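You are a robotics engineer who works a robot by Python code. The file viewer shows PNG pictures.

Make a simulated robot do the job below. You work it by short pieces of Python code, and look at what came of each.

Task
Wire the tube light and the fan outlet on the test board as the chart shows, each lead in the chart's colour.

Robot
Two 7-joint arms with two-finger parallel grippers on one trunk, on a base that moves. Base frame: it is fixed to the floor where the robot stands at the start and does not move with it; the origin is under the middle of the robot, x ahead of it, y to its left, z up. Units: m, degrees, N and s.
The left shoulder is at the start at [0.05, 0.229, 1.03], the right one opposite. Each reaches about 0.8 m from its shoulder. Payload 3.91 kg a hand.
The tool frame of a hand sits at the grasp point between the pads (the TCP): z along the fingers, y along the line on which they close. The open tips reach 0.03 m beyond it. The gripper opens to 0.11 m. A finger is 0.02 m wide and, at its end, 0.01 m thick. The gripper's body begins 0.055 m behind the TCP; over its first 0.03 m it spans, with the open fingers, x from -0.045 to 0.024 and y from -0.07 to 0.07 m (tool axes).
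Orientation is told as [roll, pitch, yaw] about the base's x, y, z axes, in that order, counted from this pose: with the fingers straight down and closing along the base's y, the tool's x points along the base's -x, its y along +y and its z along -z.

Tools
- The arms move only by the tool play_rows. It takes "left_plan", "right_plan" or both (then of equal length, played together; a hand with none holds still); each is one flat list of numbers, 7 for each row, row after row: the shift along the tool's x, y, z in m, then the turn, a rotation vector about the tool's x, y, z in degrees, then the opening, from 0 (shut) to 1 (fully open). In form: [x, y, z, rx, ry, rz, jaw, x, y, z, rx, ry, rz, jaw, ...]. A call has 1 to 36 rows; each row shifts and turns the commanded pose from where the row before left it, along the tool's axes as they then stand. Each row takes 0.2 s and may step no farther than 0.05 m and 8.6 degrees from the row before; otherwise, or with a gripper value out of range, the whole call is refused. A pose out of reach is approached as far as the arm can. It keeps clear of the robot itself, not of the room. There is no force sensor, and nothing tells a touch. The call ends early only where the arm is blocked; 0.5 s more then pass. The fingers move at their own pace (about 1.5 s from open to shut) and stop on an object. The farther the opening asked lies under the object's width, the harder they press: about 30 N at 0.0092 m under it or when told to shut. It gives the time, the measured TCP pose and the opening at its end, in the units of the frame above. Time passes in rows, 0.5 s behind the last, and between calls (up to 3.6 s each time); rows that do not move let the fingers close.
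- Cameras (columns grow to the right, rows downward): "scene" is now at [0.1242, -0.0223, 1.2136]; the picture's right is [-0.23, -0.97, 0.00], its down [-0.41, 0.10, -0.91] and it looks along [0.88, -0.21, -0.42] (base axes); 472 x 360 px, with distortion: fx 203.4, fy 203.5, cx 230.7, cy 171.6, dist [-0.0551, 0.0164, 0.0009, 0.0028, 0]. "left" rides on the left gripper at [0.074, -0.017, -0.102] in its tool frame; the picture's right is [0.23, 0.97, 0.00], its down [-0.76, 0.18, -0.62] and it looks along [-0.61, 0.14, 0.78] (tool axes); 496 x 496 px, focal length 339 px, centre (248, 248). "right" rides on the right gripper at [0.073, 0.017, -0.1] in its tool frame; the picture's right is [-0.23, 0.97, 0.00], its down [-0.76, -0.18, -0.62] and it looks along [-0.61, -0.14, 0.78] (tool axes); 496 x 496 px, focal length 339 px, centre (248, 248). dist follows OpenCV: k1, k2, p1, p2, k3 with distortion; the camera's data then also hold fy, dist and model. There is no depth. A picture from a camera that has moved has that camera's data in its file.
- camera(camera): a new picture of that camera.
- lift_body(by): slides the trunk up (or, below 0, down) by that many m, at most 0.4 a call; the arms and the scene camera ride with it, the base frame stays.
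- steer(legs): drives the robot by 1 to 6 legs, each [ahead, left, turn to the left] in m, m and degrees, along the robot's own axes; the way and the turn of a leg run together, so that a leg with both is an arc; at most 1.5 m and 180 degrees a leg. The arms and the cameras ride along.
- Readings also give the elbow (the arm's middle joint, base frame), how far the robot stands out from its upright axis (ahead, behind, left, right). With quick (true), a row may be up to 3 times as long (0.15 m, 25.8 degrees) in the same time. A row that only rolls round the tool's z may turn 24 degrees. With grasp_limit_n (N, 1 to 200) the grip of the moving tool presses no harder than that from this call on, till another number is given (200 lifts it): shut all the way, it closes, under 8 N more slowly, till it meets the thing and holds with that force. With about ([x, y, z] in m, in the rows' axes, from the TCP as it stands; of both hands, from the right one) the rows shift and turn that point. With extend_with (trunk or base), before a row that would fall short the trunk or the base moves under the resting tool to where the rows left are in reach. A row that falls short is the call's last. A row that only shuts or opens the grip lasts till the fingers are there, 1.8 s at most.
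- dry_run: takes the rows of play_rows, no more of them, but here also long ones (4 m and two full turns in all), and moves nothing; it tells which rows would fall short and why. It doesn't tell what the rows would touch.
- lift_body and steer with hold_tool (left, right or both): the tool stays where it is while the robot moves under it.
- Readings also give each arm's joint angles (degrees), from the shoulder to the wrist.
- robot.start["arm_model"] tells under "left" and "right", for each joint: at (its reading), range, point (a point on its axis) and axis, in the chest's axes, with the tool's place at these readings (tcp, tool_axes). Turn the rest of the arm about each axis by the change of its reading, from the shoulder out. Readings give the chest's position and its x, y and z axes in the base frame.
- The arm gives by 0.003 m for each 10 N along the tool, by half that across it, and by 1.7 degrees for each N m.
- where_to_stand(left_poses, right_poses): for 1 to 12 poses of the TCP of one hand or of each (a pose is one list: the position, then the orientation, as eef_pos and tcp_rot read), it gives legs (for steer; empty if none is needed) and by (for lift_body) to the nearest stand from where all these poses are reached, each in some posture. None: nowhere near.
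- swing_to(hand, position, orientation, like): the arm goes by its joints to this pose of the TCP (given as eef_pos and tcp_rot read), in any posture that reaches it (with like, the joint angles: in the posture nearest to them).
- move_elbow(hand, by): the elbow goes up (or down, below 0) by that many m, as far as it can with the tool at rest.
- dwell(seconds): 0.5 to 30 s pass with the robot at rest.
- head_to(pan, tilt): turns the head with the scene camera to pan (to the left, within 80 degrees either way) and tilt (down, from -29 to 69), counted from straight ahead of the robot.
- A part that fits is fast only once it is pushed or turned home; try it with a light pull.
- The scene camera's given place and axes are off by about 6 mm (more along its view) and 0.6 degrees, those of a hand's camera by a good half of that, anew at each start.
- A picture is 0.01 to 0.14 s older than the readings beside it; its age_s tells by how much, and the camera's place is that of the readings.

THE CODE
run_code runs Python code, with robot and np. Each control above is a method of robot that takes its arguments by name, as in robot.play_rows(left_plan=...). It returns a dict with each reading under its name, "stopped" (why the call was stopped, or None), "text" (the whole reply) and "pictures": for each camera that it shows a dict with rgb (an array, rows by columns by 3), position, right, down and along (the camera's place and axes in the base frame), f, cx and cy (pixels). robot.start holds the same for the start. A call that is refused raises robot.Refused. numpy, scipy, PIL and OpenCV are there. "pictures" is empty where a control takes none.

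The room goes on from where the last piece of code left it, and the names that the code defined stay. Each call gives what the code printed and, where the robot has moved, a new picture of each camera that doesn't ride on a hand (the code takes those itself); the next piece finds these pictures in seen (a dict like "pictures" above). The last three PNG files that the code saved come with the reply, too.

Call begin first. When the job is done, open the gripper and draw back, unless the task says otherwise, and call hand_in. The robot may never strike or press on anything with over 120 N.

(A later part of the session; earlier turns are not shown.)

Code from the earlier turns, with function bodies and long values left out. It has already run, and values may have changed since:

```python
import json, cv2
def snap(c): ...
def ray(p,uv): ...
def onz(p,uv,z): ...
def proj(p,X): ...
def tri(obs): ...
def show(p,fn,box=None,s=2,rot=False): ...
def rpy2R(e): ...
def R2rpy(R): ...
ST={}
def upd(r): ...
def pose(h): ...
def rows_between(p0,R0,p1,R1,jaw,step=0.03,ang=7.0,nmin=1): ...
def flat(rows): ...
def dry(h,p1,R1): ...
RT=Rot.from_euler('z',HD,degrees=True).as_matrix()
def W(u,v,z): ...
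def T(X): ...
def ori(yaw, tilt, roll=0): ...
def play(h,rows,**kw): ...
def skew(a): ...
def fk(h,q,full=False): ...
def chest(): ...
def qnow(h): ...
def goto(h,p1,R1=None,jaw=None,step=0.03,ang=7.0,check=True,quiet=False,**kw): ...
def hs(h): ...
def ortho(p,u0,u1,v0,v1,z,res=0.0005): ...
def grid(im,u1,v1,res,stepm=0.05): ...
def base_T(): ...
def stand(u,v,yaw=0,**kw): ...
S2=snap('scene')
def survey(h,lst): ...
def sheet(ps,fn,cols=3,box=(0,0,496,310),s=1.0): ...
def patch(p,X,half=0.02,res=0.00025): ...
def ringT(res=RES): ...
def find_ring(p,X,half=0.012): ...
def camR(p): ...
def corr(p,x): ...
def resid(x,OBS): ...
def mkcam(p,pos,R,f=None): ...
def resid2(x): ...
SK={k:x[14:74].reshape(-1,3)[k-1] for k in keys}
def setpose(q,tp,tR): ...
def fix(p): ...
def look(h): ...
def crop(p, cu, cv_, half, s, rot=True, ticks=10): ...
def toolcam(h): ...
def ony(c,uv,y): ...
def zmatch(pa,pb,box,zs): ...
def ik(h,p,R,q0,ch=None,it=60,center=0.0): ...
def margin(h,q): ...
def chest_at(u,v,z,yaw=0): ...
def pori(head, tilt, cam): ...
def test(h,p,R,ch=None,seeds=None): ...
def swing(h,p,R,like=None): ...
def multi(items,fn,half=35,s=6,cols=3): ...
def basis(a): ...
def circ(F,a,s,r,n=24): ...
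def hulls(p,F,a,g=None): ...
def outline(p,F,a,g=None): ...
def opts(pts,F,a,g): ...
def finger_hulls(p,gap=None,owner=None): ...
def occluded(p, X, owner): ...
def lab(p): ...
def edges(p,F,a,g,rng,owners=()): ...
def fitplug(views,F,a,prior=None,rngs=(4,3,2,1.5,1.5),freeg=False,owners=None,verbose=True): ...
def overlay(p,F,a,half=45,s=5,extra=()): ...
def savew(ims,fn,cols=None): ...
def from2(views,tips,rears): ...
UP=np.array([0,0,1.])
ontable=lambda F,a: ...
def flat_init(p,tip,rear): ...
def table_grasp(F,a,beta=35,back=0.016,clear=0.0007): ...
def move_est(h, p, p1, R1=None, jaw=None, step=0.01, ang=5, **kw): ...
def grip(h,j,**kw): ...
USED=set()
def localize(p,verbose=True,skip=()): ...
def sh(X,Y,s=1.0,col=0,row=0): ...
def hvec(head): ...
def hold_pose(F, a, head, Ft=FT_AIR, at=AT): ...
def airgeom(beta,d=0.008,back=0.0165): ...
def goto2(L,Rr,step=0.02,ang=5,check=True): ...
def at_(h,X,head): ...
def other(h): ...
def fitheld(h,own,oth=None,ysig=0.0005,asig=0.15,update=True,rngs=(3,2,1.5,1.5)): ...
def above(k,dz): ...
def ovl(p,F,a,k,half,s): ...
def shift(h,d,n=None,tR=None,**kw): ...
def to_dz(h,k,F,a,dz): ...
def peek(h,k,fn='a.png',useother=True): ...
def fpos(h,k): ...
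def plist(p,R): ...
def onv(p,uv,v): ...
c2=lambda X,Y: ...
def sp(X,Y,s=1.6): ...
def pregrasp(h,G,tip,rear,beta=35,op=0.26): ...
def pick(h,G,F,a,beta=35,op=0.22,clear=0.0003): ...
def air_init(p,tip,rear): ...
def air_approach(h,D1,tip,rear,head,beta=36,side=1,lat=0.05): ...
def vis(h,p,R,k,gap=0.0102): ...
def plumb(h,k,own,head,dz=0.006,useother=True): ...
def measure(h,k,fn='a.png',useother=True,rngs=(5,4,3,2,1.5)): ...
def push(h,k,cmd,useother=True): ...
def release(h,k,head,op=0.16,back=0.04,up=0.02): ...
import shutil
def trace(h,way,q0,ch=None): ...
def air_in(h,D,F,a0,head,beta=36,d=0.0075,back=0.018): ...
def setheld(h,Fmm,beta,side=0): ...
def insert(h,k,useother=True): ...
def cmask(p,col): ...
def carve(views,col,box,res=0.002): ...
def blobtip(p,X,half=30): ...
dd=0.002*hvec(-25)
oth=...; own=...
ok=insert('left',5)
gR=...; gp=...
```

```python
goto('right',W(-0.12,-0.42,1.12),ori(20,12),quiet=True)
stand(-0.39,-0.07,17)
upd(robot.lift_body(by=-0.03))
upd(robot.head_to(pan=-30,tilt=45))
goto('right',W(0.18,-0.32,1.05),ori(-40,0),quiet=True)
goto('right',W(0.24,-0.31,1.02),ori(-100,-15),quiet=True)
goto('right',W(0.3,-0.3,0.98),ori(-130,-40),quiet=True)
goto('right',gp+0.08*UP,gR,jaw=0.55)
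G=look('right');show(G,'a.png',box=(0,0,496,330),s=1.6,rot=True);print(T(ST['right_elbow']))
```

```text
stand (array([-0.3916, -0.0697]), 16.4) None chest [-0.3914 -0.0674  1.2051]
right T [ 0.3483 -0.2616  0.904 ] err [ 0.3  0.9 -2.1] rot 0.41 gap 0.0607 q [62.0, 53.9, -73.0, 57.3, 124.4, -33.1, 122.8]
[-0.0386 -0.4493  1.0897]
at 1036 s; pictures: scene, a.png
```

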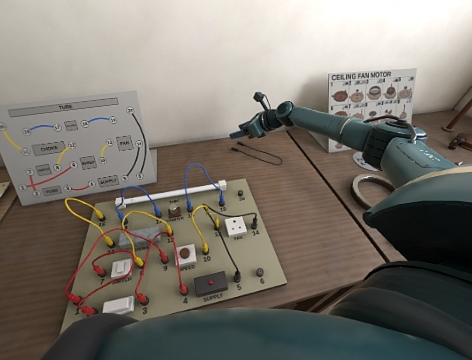

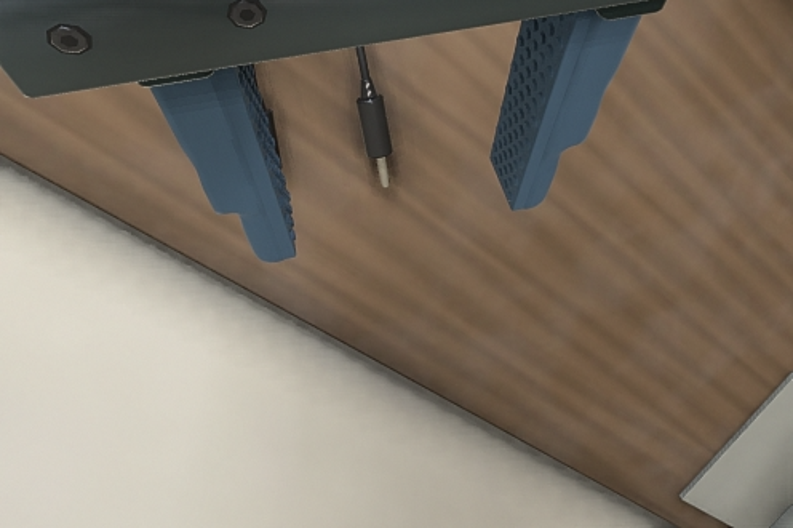

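```python
G,F,a=pregrasp('right',G,sp(386,188),sp(370,98))
pick('right',G,F,a,clear=0.0008);shutil.copy('b.png','a.png')
assert ST['right_finger_gap']>0.009
goto('right',W(0.30,-0.31,1.0),ori(-128,-38),step=0.015,ang=4,quiet=True)
goto('right',W(0.22,-0.34,1.15),ori(-95,-15),step=0.015,ang=4,quiet=True)
goto('right',W(0.15,-0.36,1.25),ori(-35,8),step=0.015,ang=4,quiet=True)
goto('right',W(0.05,-0.36,1.31),ori(40,28),step=0.015,ang=4,quiet=True)
stand(-0.54,-0.24,0)
upd(robot.lift_body(by=0.02))
upd(robot.head_to(pan=0,tilt=38))
goto('right',*at_('right',W(-0.10,-0.31,1.29),50),step=0.015,ang=4)
goto('left',W(-0.18,-0.2,1.04),pori(-35,35,'low'),jaw=0.7)
upd(robot.dwell(seconds=5))
D1=localize(look('left'));show(D1,'b.png',box=(0,0,496,330),s=1.6,rot=True)
```

```text
edges [51] med px 0.29 
plug [ 0.3708 -0.2313  0.8059] head 49.1
right T [ 0.3486 -0.2564  0.858 ] err [0.9 1.  1.9] rot 0.18 gap 0.0286 q [56.1, 48.1, -67.2, 48.3, 128.6, -35.3, 111.2]
edges [48] med px 0.12 
plug [ 0.3715 -0.2301  0.806 ] head 50.0
edges [40] med px 0.16 
corner z 0.8018 in tool [ 2.6  0.5 40.5] [ 0.5789 -0.0125  0.8153]
right gap 0.0104
right T [ 0.3481 -0.2592  0.857 ] err [-0.2 -0.9  0.1] rot 0.10 gap 0.0104 q [55.9, 47.3, -65.5, 46.4, 127.8, -37.9, 110.2]
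stand (array([-0.5384, -0.2362]), 0.7999999999999989) None chest [-0.5376 -0.2381  1.1773]
right T [-0.1134 -0.3263  1.3271] err [ 0.3 -0.   2.6] rot 0.27 gap 0.0104 q [133.2, 42.5, -89.6, 101.6, 118.7, -77.0, 16.5]
left T [-0.1783 -0.2004  1.0419] err [ 1.6 -0.8  1.9] rot 0.25 gap 0.0773 q [88.3, 35.9, -87.6, 137.8, 57.8, -78.0, 69.1]
localize: no rings
at 1073 s; pictures: scene, a.png, b.png
```

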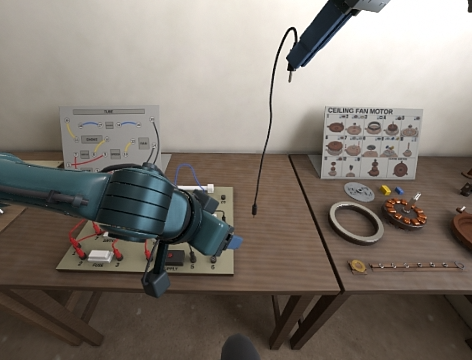

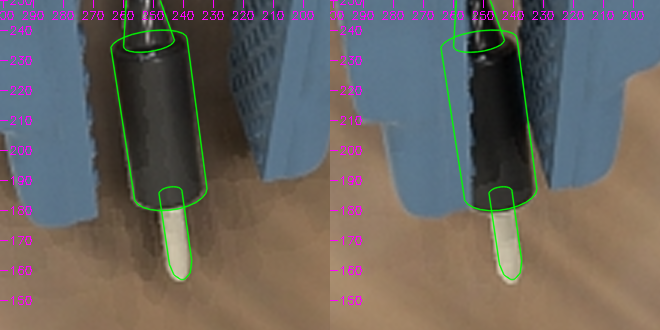

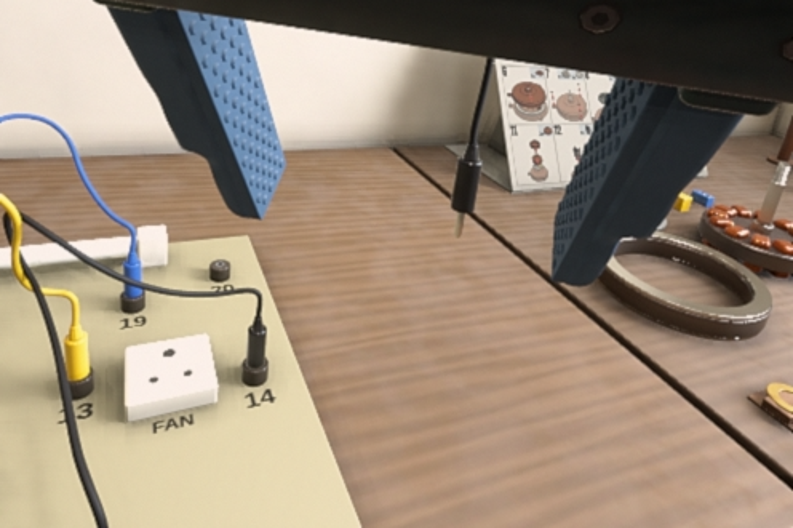

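```python
goto('left',W(-0.19,-0.28,1.02),pori(-15,35,'low'),step=0.02,quiet=True);upd(robot.dwell(seconds=1))
D2=localize(look('left'));show(D2,'b.png',box=(0,0,496,330),s=1.6,rot=True)
```

```text
localize [6] d [ 0.6 -0.9  0.4 -0.6 -0.6 -0.5] px 0.03
at 1076 s; pictures: scene, b.png
```

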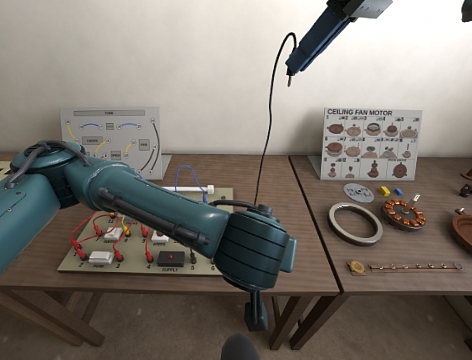

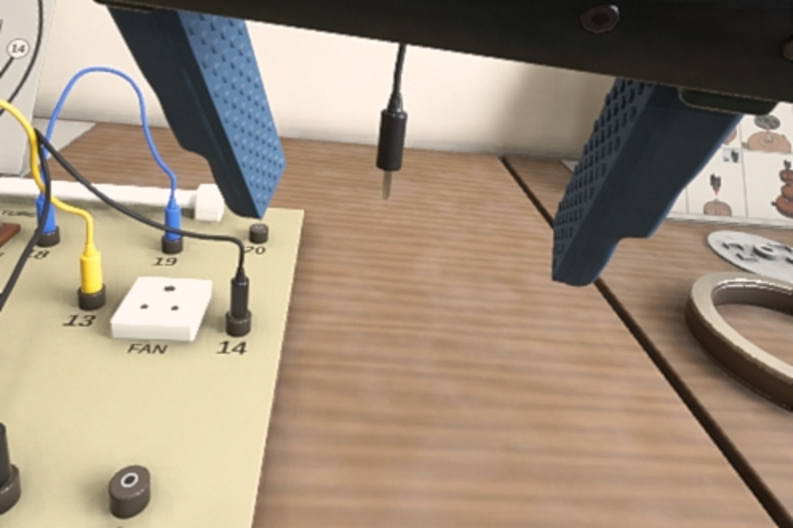

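```python
vs=[D1,D2];F,a=from2(vs,[sp(458,238),sp(386,199)],[sp(470,163),sp(394,113)])
F,a=fitplug(vs,F,-UP);print(T(F),a@RT)
gp,gR=hold_pose(F,-UP,-20,*airgeom(36))
goto('left',gp-0.04*hvec(-20)+0.003*UP,gR,jaw=0.4,step=0.02,quiet=True);upd(robot.dwell(seconds=1.0));vs.append(localize(look('left'),verbose=False))
F,a=fitplug(vs,F,a,owners=[[v] for v in vs],rngs=(6,4,3,2,1.5));print(T(F),a@RT)
savew([overlay(p,F,a,40,3.5) for p in vs],'b.png')
D,hd=air_in('left',vs[-1],F,a,-20,beta=36,back=0.017)
```

```text
len 0.04116057123055523
edges [43, 50] med px 0.38 
[-0.0803 -0.2869  0.9734] [-0.0515 -0.0085 -0.9986]
edges [45, 44, 48] med px 0.40 
[-0.0802 -0.287   0.9725] [-0.0083 -0.0166 -0.9998]
edges [48] med px 0.20 
moved mm [ 2.8 -1.1 -0.8] in tool [ 3.7  0.2 41.4] d 4.4 low corner behind face 5.6
at 1082 s; pictures: scene, b.png, a.png
```

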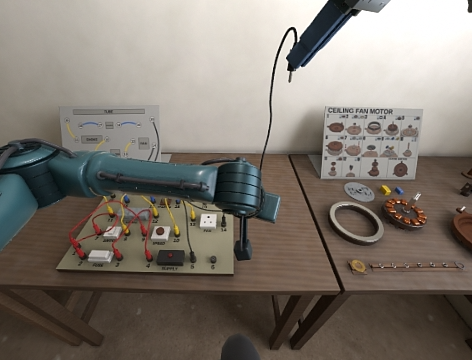

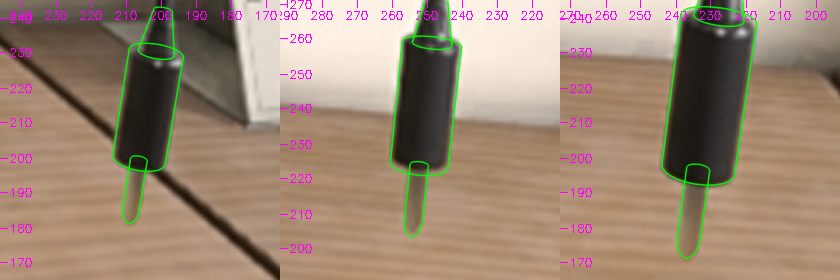

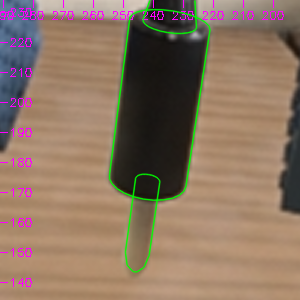

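```python
grip('left',0.0);setheld('left',[6.4,0.1,38.2],36.2,0.4);setheld('right',[3.7,0.4,38.5],35.2,-0.3)
assert ST['left_finger_gap']>0.009
for u,v,hdg in [(-0.07,-0.24,-5),(-0.07,-0.25,25),(-0.07,-0.22,20),(-0.06,-0.27,-5),(-0.07,-0.25,-10)]:
    print((u,v,hdg),vis('left',*at_('left',W(u,v,0.94),hdg),20));test('left',*at_('left',W(u,v,0.94),hdg),seeds=[ST['left_joint angles']])
test('right',*at_('right',above(20,0),68),seeds=[ST['right_joint angles']])
test('left',*at_('left',above(6,0),-10),seeds=[ST['left_joint angles']])
```

```text
left gap 0.0105
(-0.07, -0.24, -5) (np.float64(0.25), array([277., 177.]))
    [ 87.  18. -99. 113.  47. -83.  95.] margin 31 elbow [-0.19  0.07  1.17]
(-0.07, -0.25, 25) (np.float64(0.83), array([190., 161.]))
    [  96.    1. -108.   99.   63.  -91.  125.] margin 24 elbow [-0.18 -0.02  1.22]
(-0.07, -0.22, 20) (np.float64(1.0), array([181., 156.]))
    [  95.    9. -107.  107.   58.  -90.  121.] margin 25 elbow [-0.18  0.02  1.22]
(-0.06, -0.27, -5) (np.float64(1.0), array([306., 178.]))
    [ 87.  12. -99. 107.  48. -83.  95.] margin 32 elbow [-0.18  0.04  1.17]
(-0.07, -0.25, -10) (np.float64(0.92), array([302., 179.]))
    [ 85.  18. -97. 113.  45. -82.  90.] margin 31 elbow [-0.19  0.07  1.16]
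    [ 69.   1. -71.  31.  90. -56. -49.] margin 24 elbow [-0.19 -0.45  1.09]
    [ 58.  32. -92. 123.  22. -84.  83.] margin 21 elbow [-0.26  0.14  1.05]
at 1083 s; pictures: scene
```

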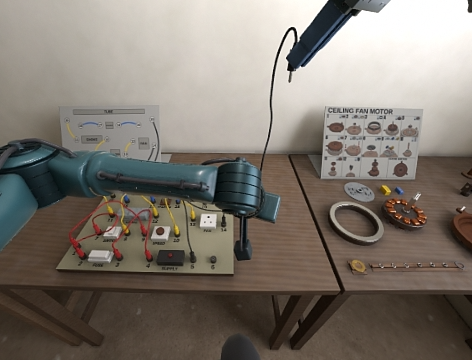

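```python
goto2(at_('left',W(-0.09,-0.28,0.98),-12),at_('right',W(0.02,-0.33,1.17),60))
goto2(at_('left',W(-0.075,-0.27,0.96),-5),at_('right',W(0.11,-0.24,0.98),70))
goto2(at_('left',W(-0.07,-0.265,0.935),-5),at_('right',above(20,0.012),70),step=0.012)
own,oth,F,a=measure('right',20)
sheet([own,oth],'b.png',cols=2,s=1.1)
```

```text
left [-0.1069 -0.2728  1.0161] err [1.  3.4 1.5] 0.0105 [85.1, 14.2, -91.0, 114.2, 48.6, -87.7, 88.1]
right [ 0.0091 -0.3472  1.2028] err [-1.8  0.2 -0.8] 0.0104 [113.5, 40.3, -94.8, 87.1, 114.9, -67.0, -11.8]
left [-0.092  -0.2705  0.9938] err [-0.2 -2.2 -0.8] 0.0105 [83.9, 12.2, -93.8, 109.7, 46.6, -88.6, 93.4]
right [ 0.1029 -0.259   1.0131] err [-1.3 -0.5 -0.5] 0.0104 [89.1, 16.0, -95.0, 53.2, 114.7, -56.4, -40.1]
left [-0.0879 -0.2621  0.9689] err [-0.2  1.4 -0.7] 0.0105 [81.4, 13.5, -96.1, 109.3, 42.8, -86.6, 94.1]
right [ 0.1167 -0.2176  0.8923] err [1.8 2.  0.3] 0.0104 [75.2, -0.3, -90.2, 26.3, 113.0, -52.9, -55.2]
localize [20] d [ 0.5  0.1  0.5  0.1 -0.2 -0. ] px 0.02
localize: no rings
edges [35, 16] med px 0.14 
right held [ 2.6  0.1 41.5] beta 38.5 side -0.3 tip [12.6  0.  54.1] was [12.9  0.3 51.6]
tip - socket (mm, T) [ 3.14  4.57 11.08] axis tilt [-1.  -2.8]
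at 1091 s; pictures: scene, a.png, b.png
```

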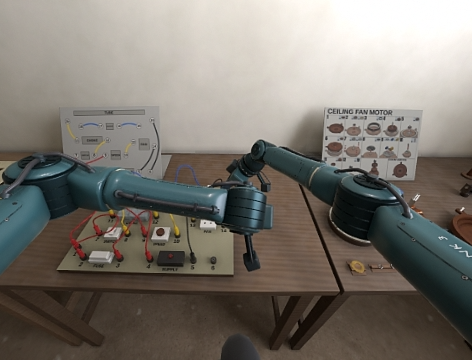

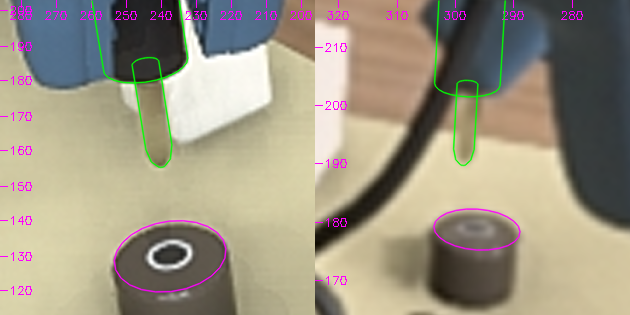

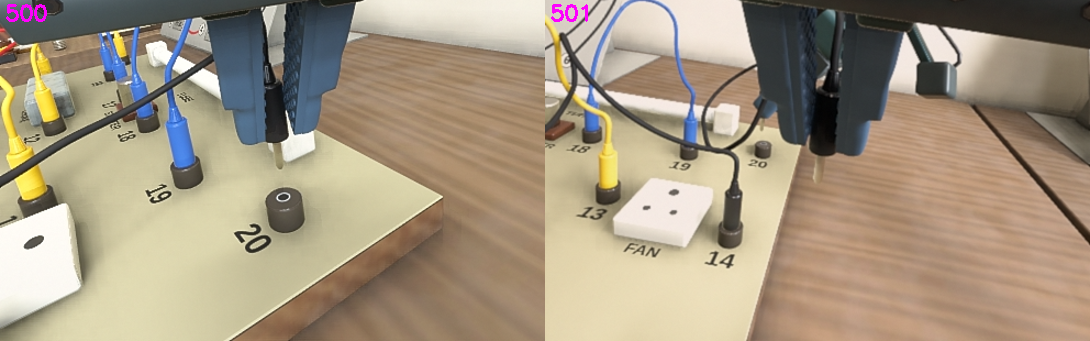

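```python
def localize1(p,k,thr=0.35):
    f=find_ring(p,SK[k],0.009);print('ring',None if f is None else (np.round(f[0],1),round(float(f[1]),2),np.round((f[2]-SK[k])@RT*1e3,1)))
    o,d=ray(p,f[0]);w=SK[k]-o;w=w-(w@d)*d;return setpose(dict(p),p['tp']+w,p['tR'])
setheld('right',[3.7,0.4,38.5],35.2,-0.3)
gp,gR=at_('right',above(20,0.006),70);move_est('right',own,gp,gR,step=0.004,ang=2);upd(robot.dwell(seconds=0.5))
own=localize(look('right'));oth=localize1(look('left'),20)
F,a=fitheld('right',own,oth,asig=0.015,rngs=(3,2,1.5,1.5));print((F+0.016*a-SK[20])@RT*1e3)
savew([ovl(own,F,a,20,45,4.5),ovl(oth,F,a,20,20.25,10)],'a.png')
```

```text
localize [20] d [-0.2  0.5  0.3  0.1  0.   0. ] px 0.02
ring (array([296.6, 178.4]), 0.48, array([-0.7,  0.1, -0. ]))
edges [32, 17] med px 0.18 
right held [ 3.4  0.4 39.6] beta 35.0 side -0.5 tip [12.5  0.3 52.7] was [12.9  0.3 51.6]
[-0.812   0.4329  5.2437]
at 1092 s; pictures: scene, a.png
```

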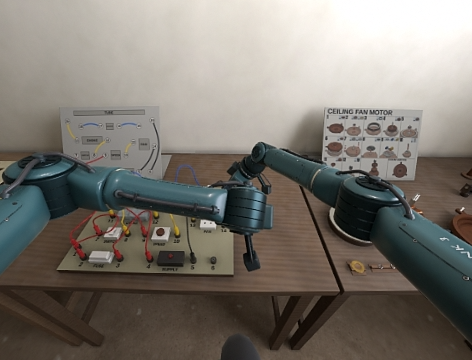

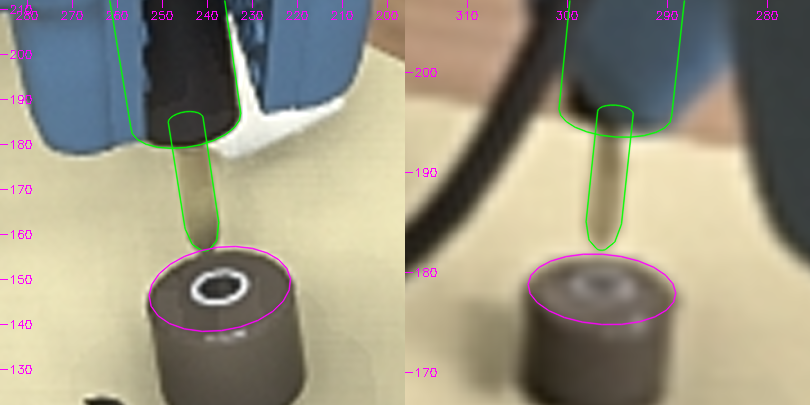

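```python
ok=insert('right',20);print(ok)
```

```text
tip-socket [-0.8  0.4  5.2] tilt [-0.1 -0.1]
tip-socket [-0.1 -0.3  3. ] tilt [-0.1 -0.1]
entered: F [-0.8 -0.9 11.7]
cmd>reached ['8.5>9.7', '4.5>6.3', '0.5>4.8', '-2.5>3.9', '-4.5>0.4', '-6.0>-0.2']
light pull: F [-0.6 -0.2 -0.2]
localize: no rings
localize: no rings
F - socket (mm,T) [-0.65 -0.15 -0.26]
True
at 1100 s; pictures: scene, a.png, b.png
```

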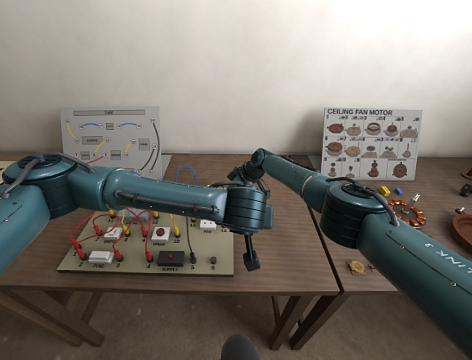

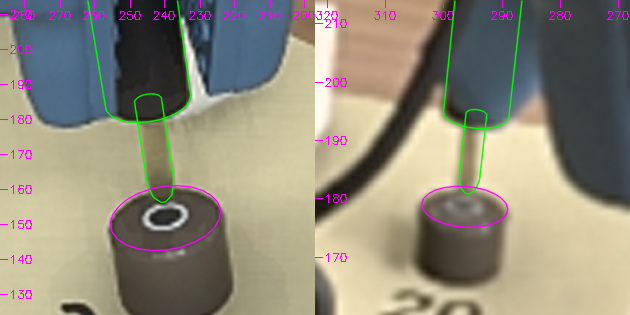

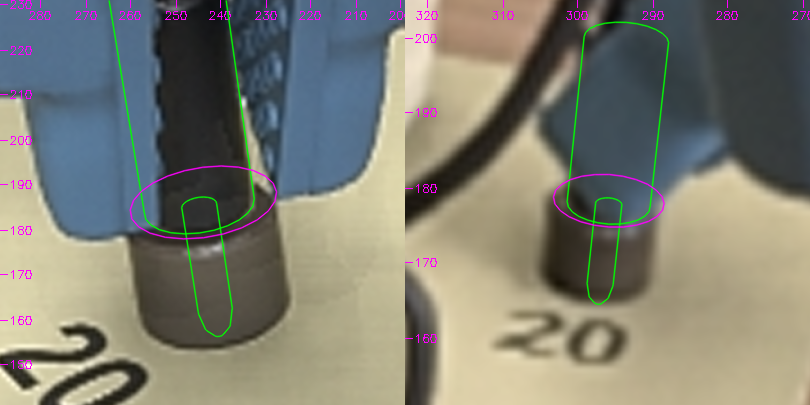

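```python
release('right',20,70)
goto('right',W(0.07,-0.33,0.94),pori(75,33,'low'),step=0.015,quiet=True)
goto('left',*at_('left',above(6,0.06),-5),step=0.012,quiet=True)
goto('right',W(-0.02,-0.36,0.95),pori(85,32,'low'),step=0.02,quiet=True)
goto('right',W(-0.10,-0.33,0.94),pori(88,31,'low'),jaw=0.8,step=0.015,quiet=True)
goto('left',*at_('left',above(6,0.012),-5),step=0.012)
own,oth,F,a=measure('left',6)
own,oth,F,a=plumb('left',6,own,-5)
sheet([own,oth],'b.png',cols=2,s=1.0)
```

```text
right gap 0.0177
left T [-0.1371 -0.1845  0.8928] err [-1.  -0.1 -0.2] rot 0.27 gap 0.0105 q [72.5, 27.1, -105.6, 121.8, 27.5, -83.0, 99.4]
localize [6] d [ 0.5 -0.8  1.  -0.2 -0.2 -0. ] px 0.03
localize [6] d [ 0.1 -0.2 -0.2 -0.3 -0.  -0.1] px 0.02
edges [33, 22] med px 0.21 
left held [ 6.   0.1 36.8] beta 38.1 side 0.3 tip [15.8  0.2 49.4] was [15.8  0.2 51.1]
tip - socket (mm, T) [-2.37 -1.31 14.06] axis tilt [-2.   0.2]
localize [6] d [ 0.1 -0.9  0.5 -0.2 -0.1 -0.1] px 0.02
localize [6] d [ 0.1 -0.2 -0.2 -0.2 -0.  -0.1] px 0.02
edges [33, 24] med px 0.26 
left held [ 6.2  0.1 36.1] beta 36.9 side 0.4 tip [15.8  0.2 48.9] was [15.8  0.2 49.4]
tip - socket (mm, T) [-0.61  0.32  7.69] axis tilt [0.9 0.2]
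at 1113 s; pictures: scene, a.png, b.png
```

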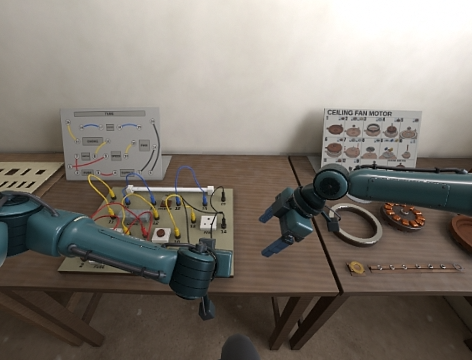

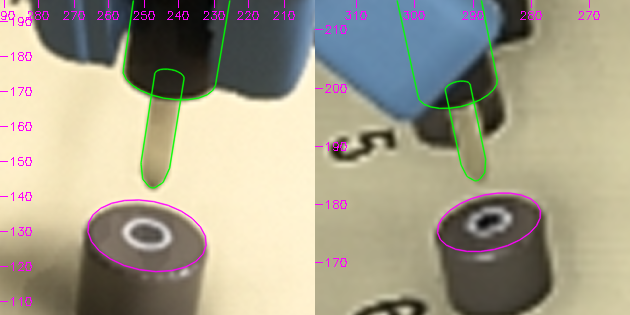

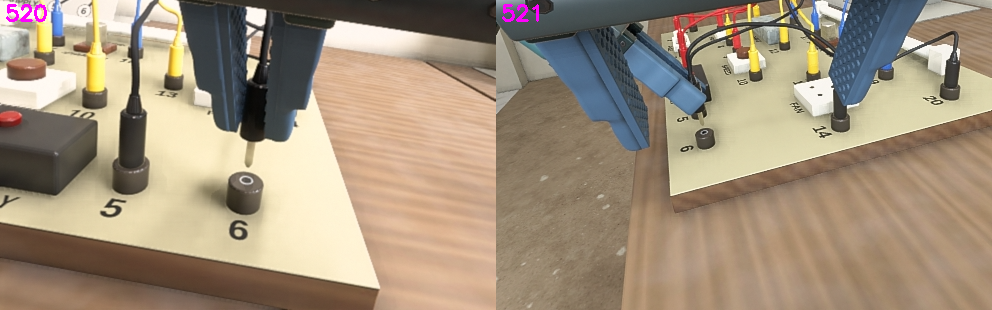

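```python
ok=insert('left',6);print(ok)
if ok:
    release('left',6,-5)
    goto('right',W(-0.1,-0.38,1.06),pori(80,25,'low'),step=0.02,quiet=True)
    goto('left',W(-0.2,-0.17,1.02),pori(-10,25,'low'),jaw=1.0,step=0.02,quiet=True)
    goto('left',W(-0.18,0.02,1.14),pori(-35,20,'low'),quiet=True)
    S=snap('scene');show(S,'a.png',box=(50,150,260,290),s=4.5)
```

```text
tip-socket [-0.6  0.3  7.7] tilt [0.9 0.2]
tip-socket [0.  0.3 3. ] tilt [0.9 0.1]
entered: F [-1.  -0.5 11.2]
cmd>reached ['8.5>8.4', '4.5>6.5', '0.5>3.6', '-2.5>1.6', '-4.5>0.2', '-6.0>-0.1']
light pull: F [-1.1 -0.1  0.3]
localize: no rings
localize: no rings
F - socket (mm,T) [-1.12 -0.12 -0.04]
True
left gap 0.0177
at 1129 s; pictures: scene, b.png, a.png
```

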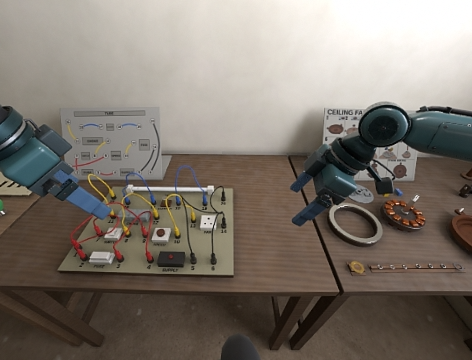

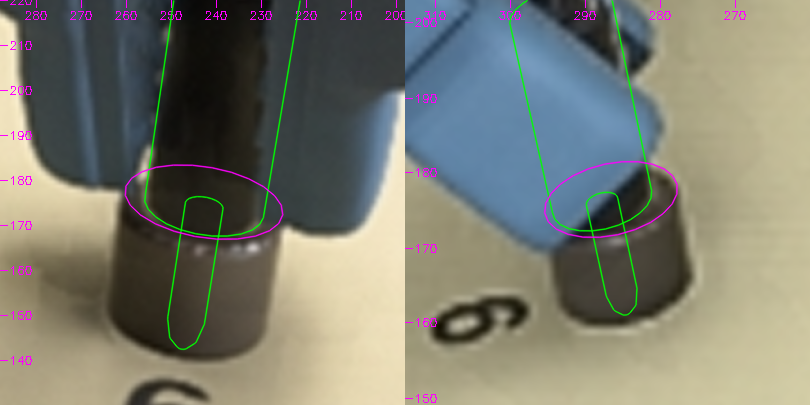

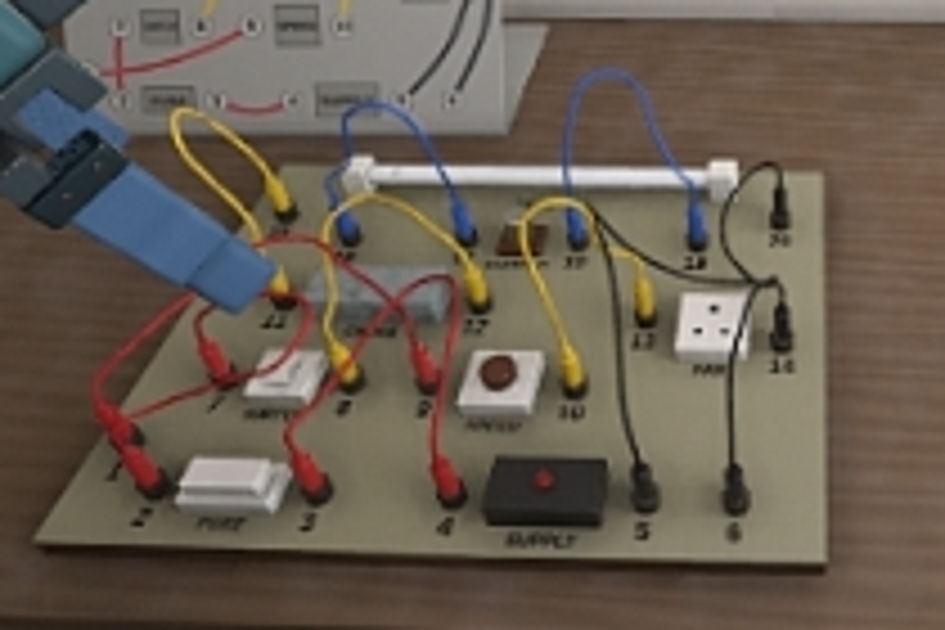

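```python
INS=[]
def shot(h,u,v,z,hdg,tilt=33):
    goto(h,W(u,v,z),pori(hdg,tilt,'low'),jaw=1.0,step=0.025,quiet=True);upd(robot.dwell(seconds=0.6));INS.append(look(h))
shot('right',0.07,-0.31,0.96,85);shot('right',-0.08,-0.31,0.95,75)
goto('right',W(-0.12,-0.36,1.08),pori(60,25,'low'),quiet=True)
stand(-0.58,0.0,0)
upd(robot.head_to(pan=0,tilt=42))
shot('right',-0.2,-0.2,1.02,35);shot('right',-0.21,-0.13,0.96,25);shot('right',-0.21,-0.02,0.96,20)
goto('left',W(-0.15,0.36,1.08),pori(-60,25,'low'),quiet=True)
shot('right',-0.21,0.11,0.96,20)
goto('right',W(-0.22,0.05,1.05),pori(25,28,'low'),quiet=True);goto('right',W(-0.2,-0.25,1.1),pori(50,20,'low'),quiet=True)
shot('left',-0.05,0.31,0.97,-70);shot('left',0.05,0.32,0.98,-75)
goto('left',W(-0.15,0.35,1.1),pori(-55,20,'low'),quiet=True)
sheet(INS,'a.png',cols=3)
```

```text
stand (array([-0.5784, -0.0037]), -0.40000000000000036) None chest [-0.578  -0.0024  1.1994]
at 1161 s; pictures: scene, a.png
```

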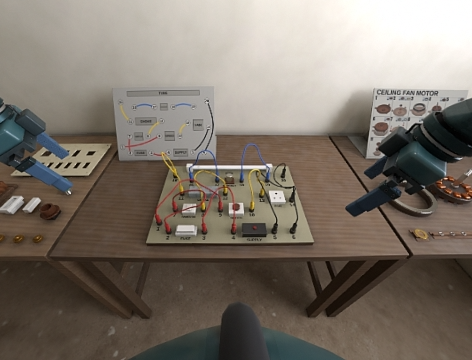

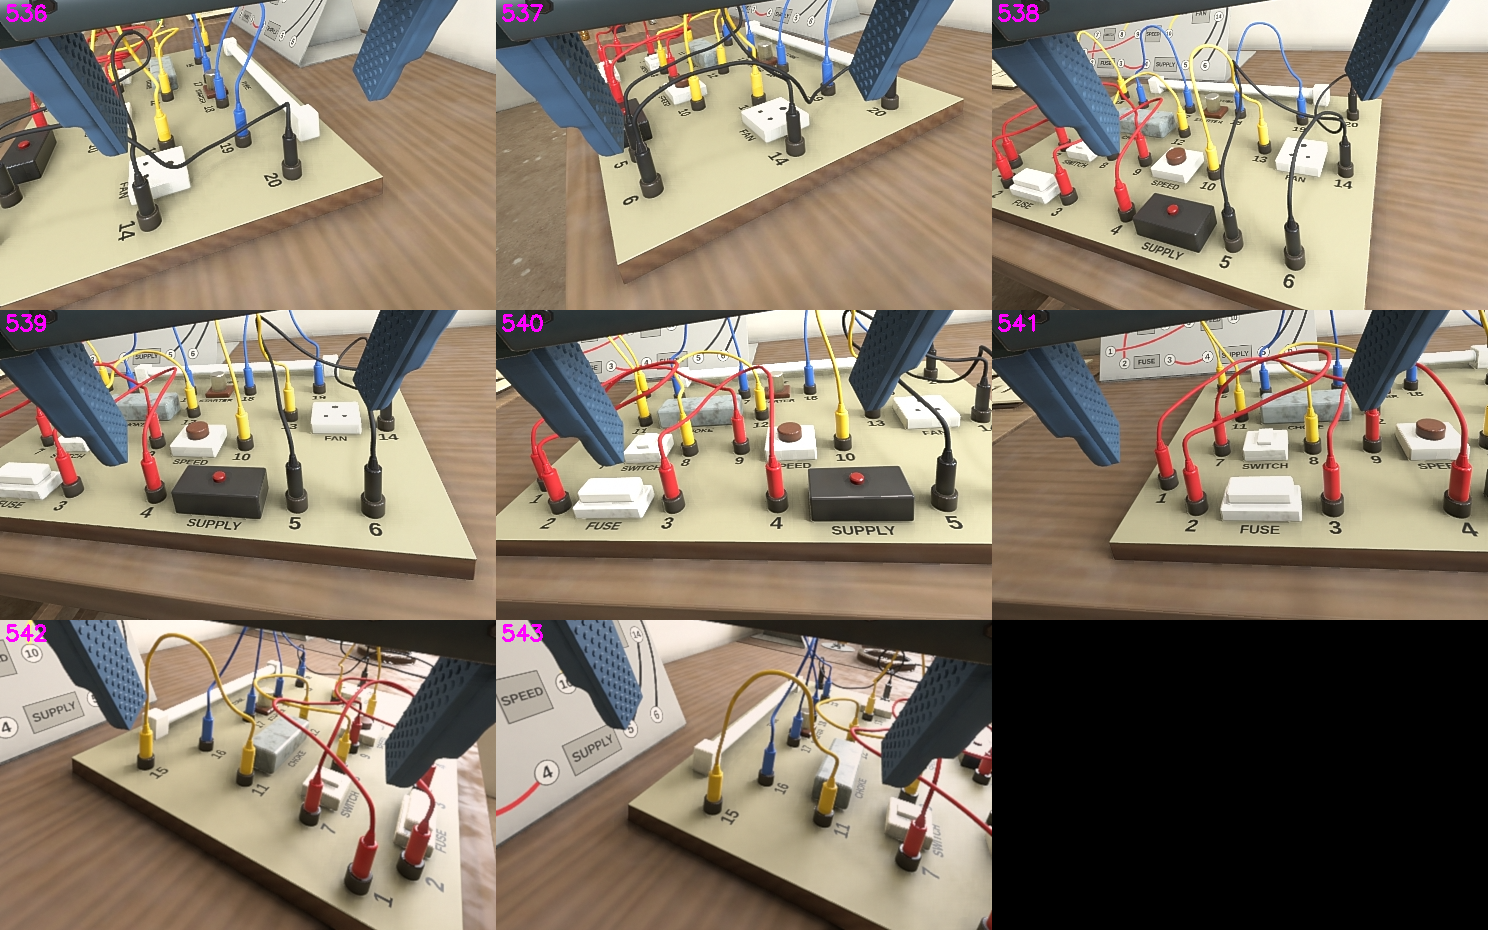

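```python
best={1:5,2:5,3:5,4:4,5:3,6:3,7:5,8:5,9:4,10:4,11:7,12:3,13:0,14:1,15:7,16:7,17:7,18:0,19:0,20:0}
ims=[]
for k in range(1,21):
    p=INS[best[k]];c=proj(p,SK[k]+0.008*UP)[0];dist=(SK[k]-p['position'])@p['along'];hw=0.016*339/dist
    im,f=crop(p,c[0],c[1],(hw,hw*1.5),75/hw,ticks=0);im=cv2.resize(im,(150,225));cv2.putText(im,str(k),(3,18),0,0.6,(255,0,255),2);ims.append(im)
savew(ims,'a.png',10)
S=snap('scene')
savew([ortho(S2,-0.25,0.4,-1.0,1.0,0.81,0.0016),ortho(S,-0.25,0.4,-1.0,1.0,0.81,0.0016)],'b.png',1)
```

```text
at 1161 s; pictures: a.png, b.png
```

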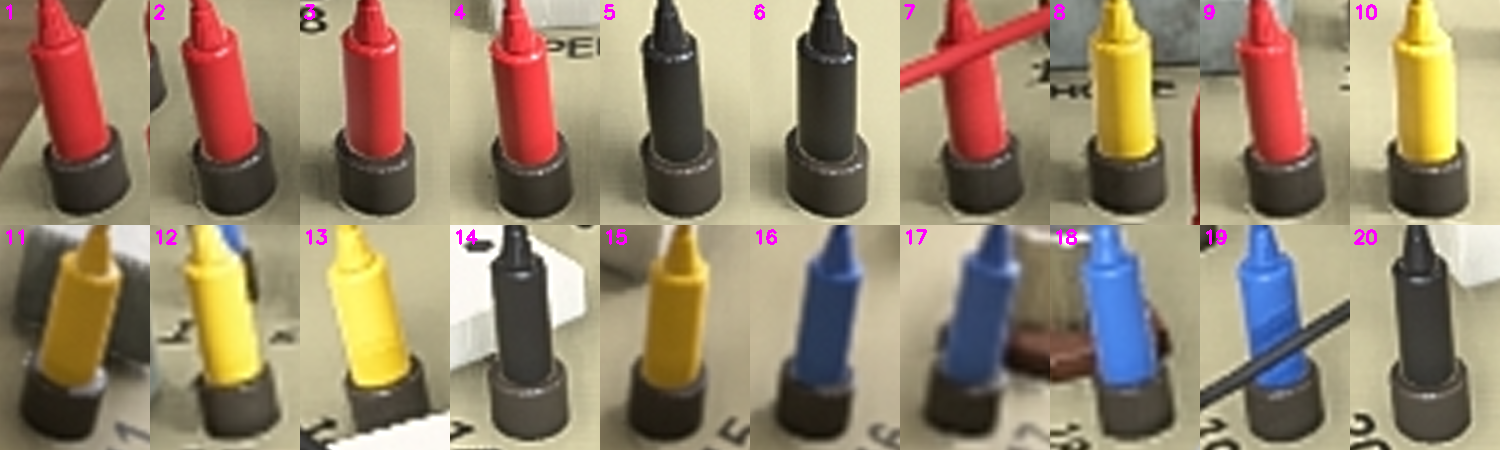

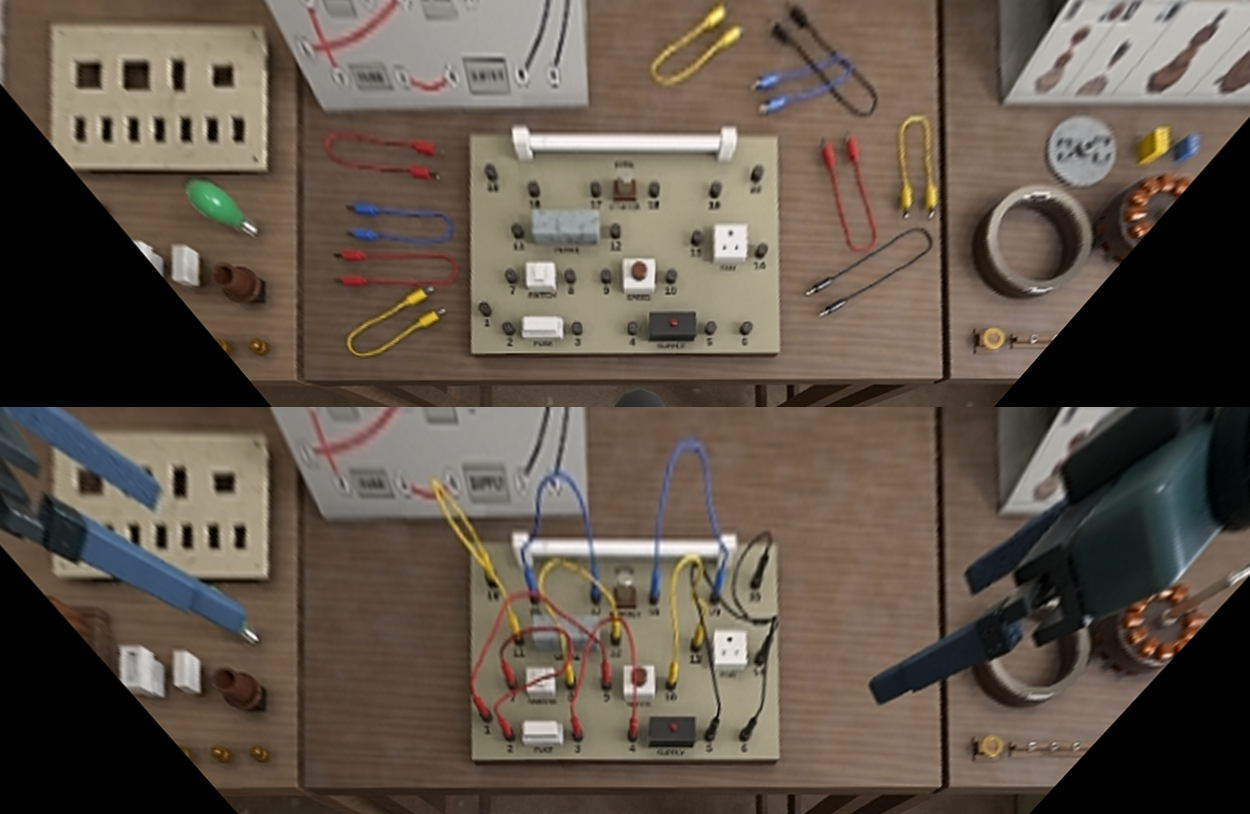

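Request:
hand_in()

```text
Handed in.
```

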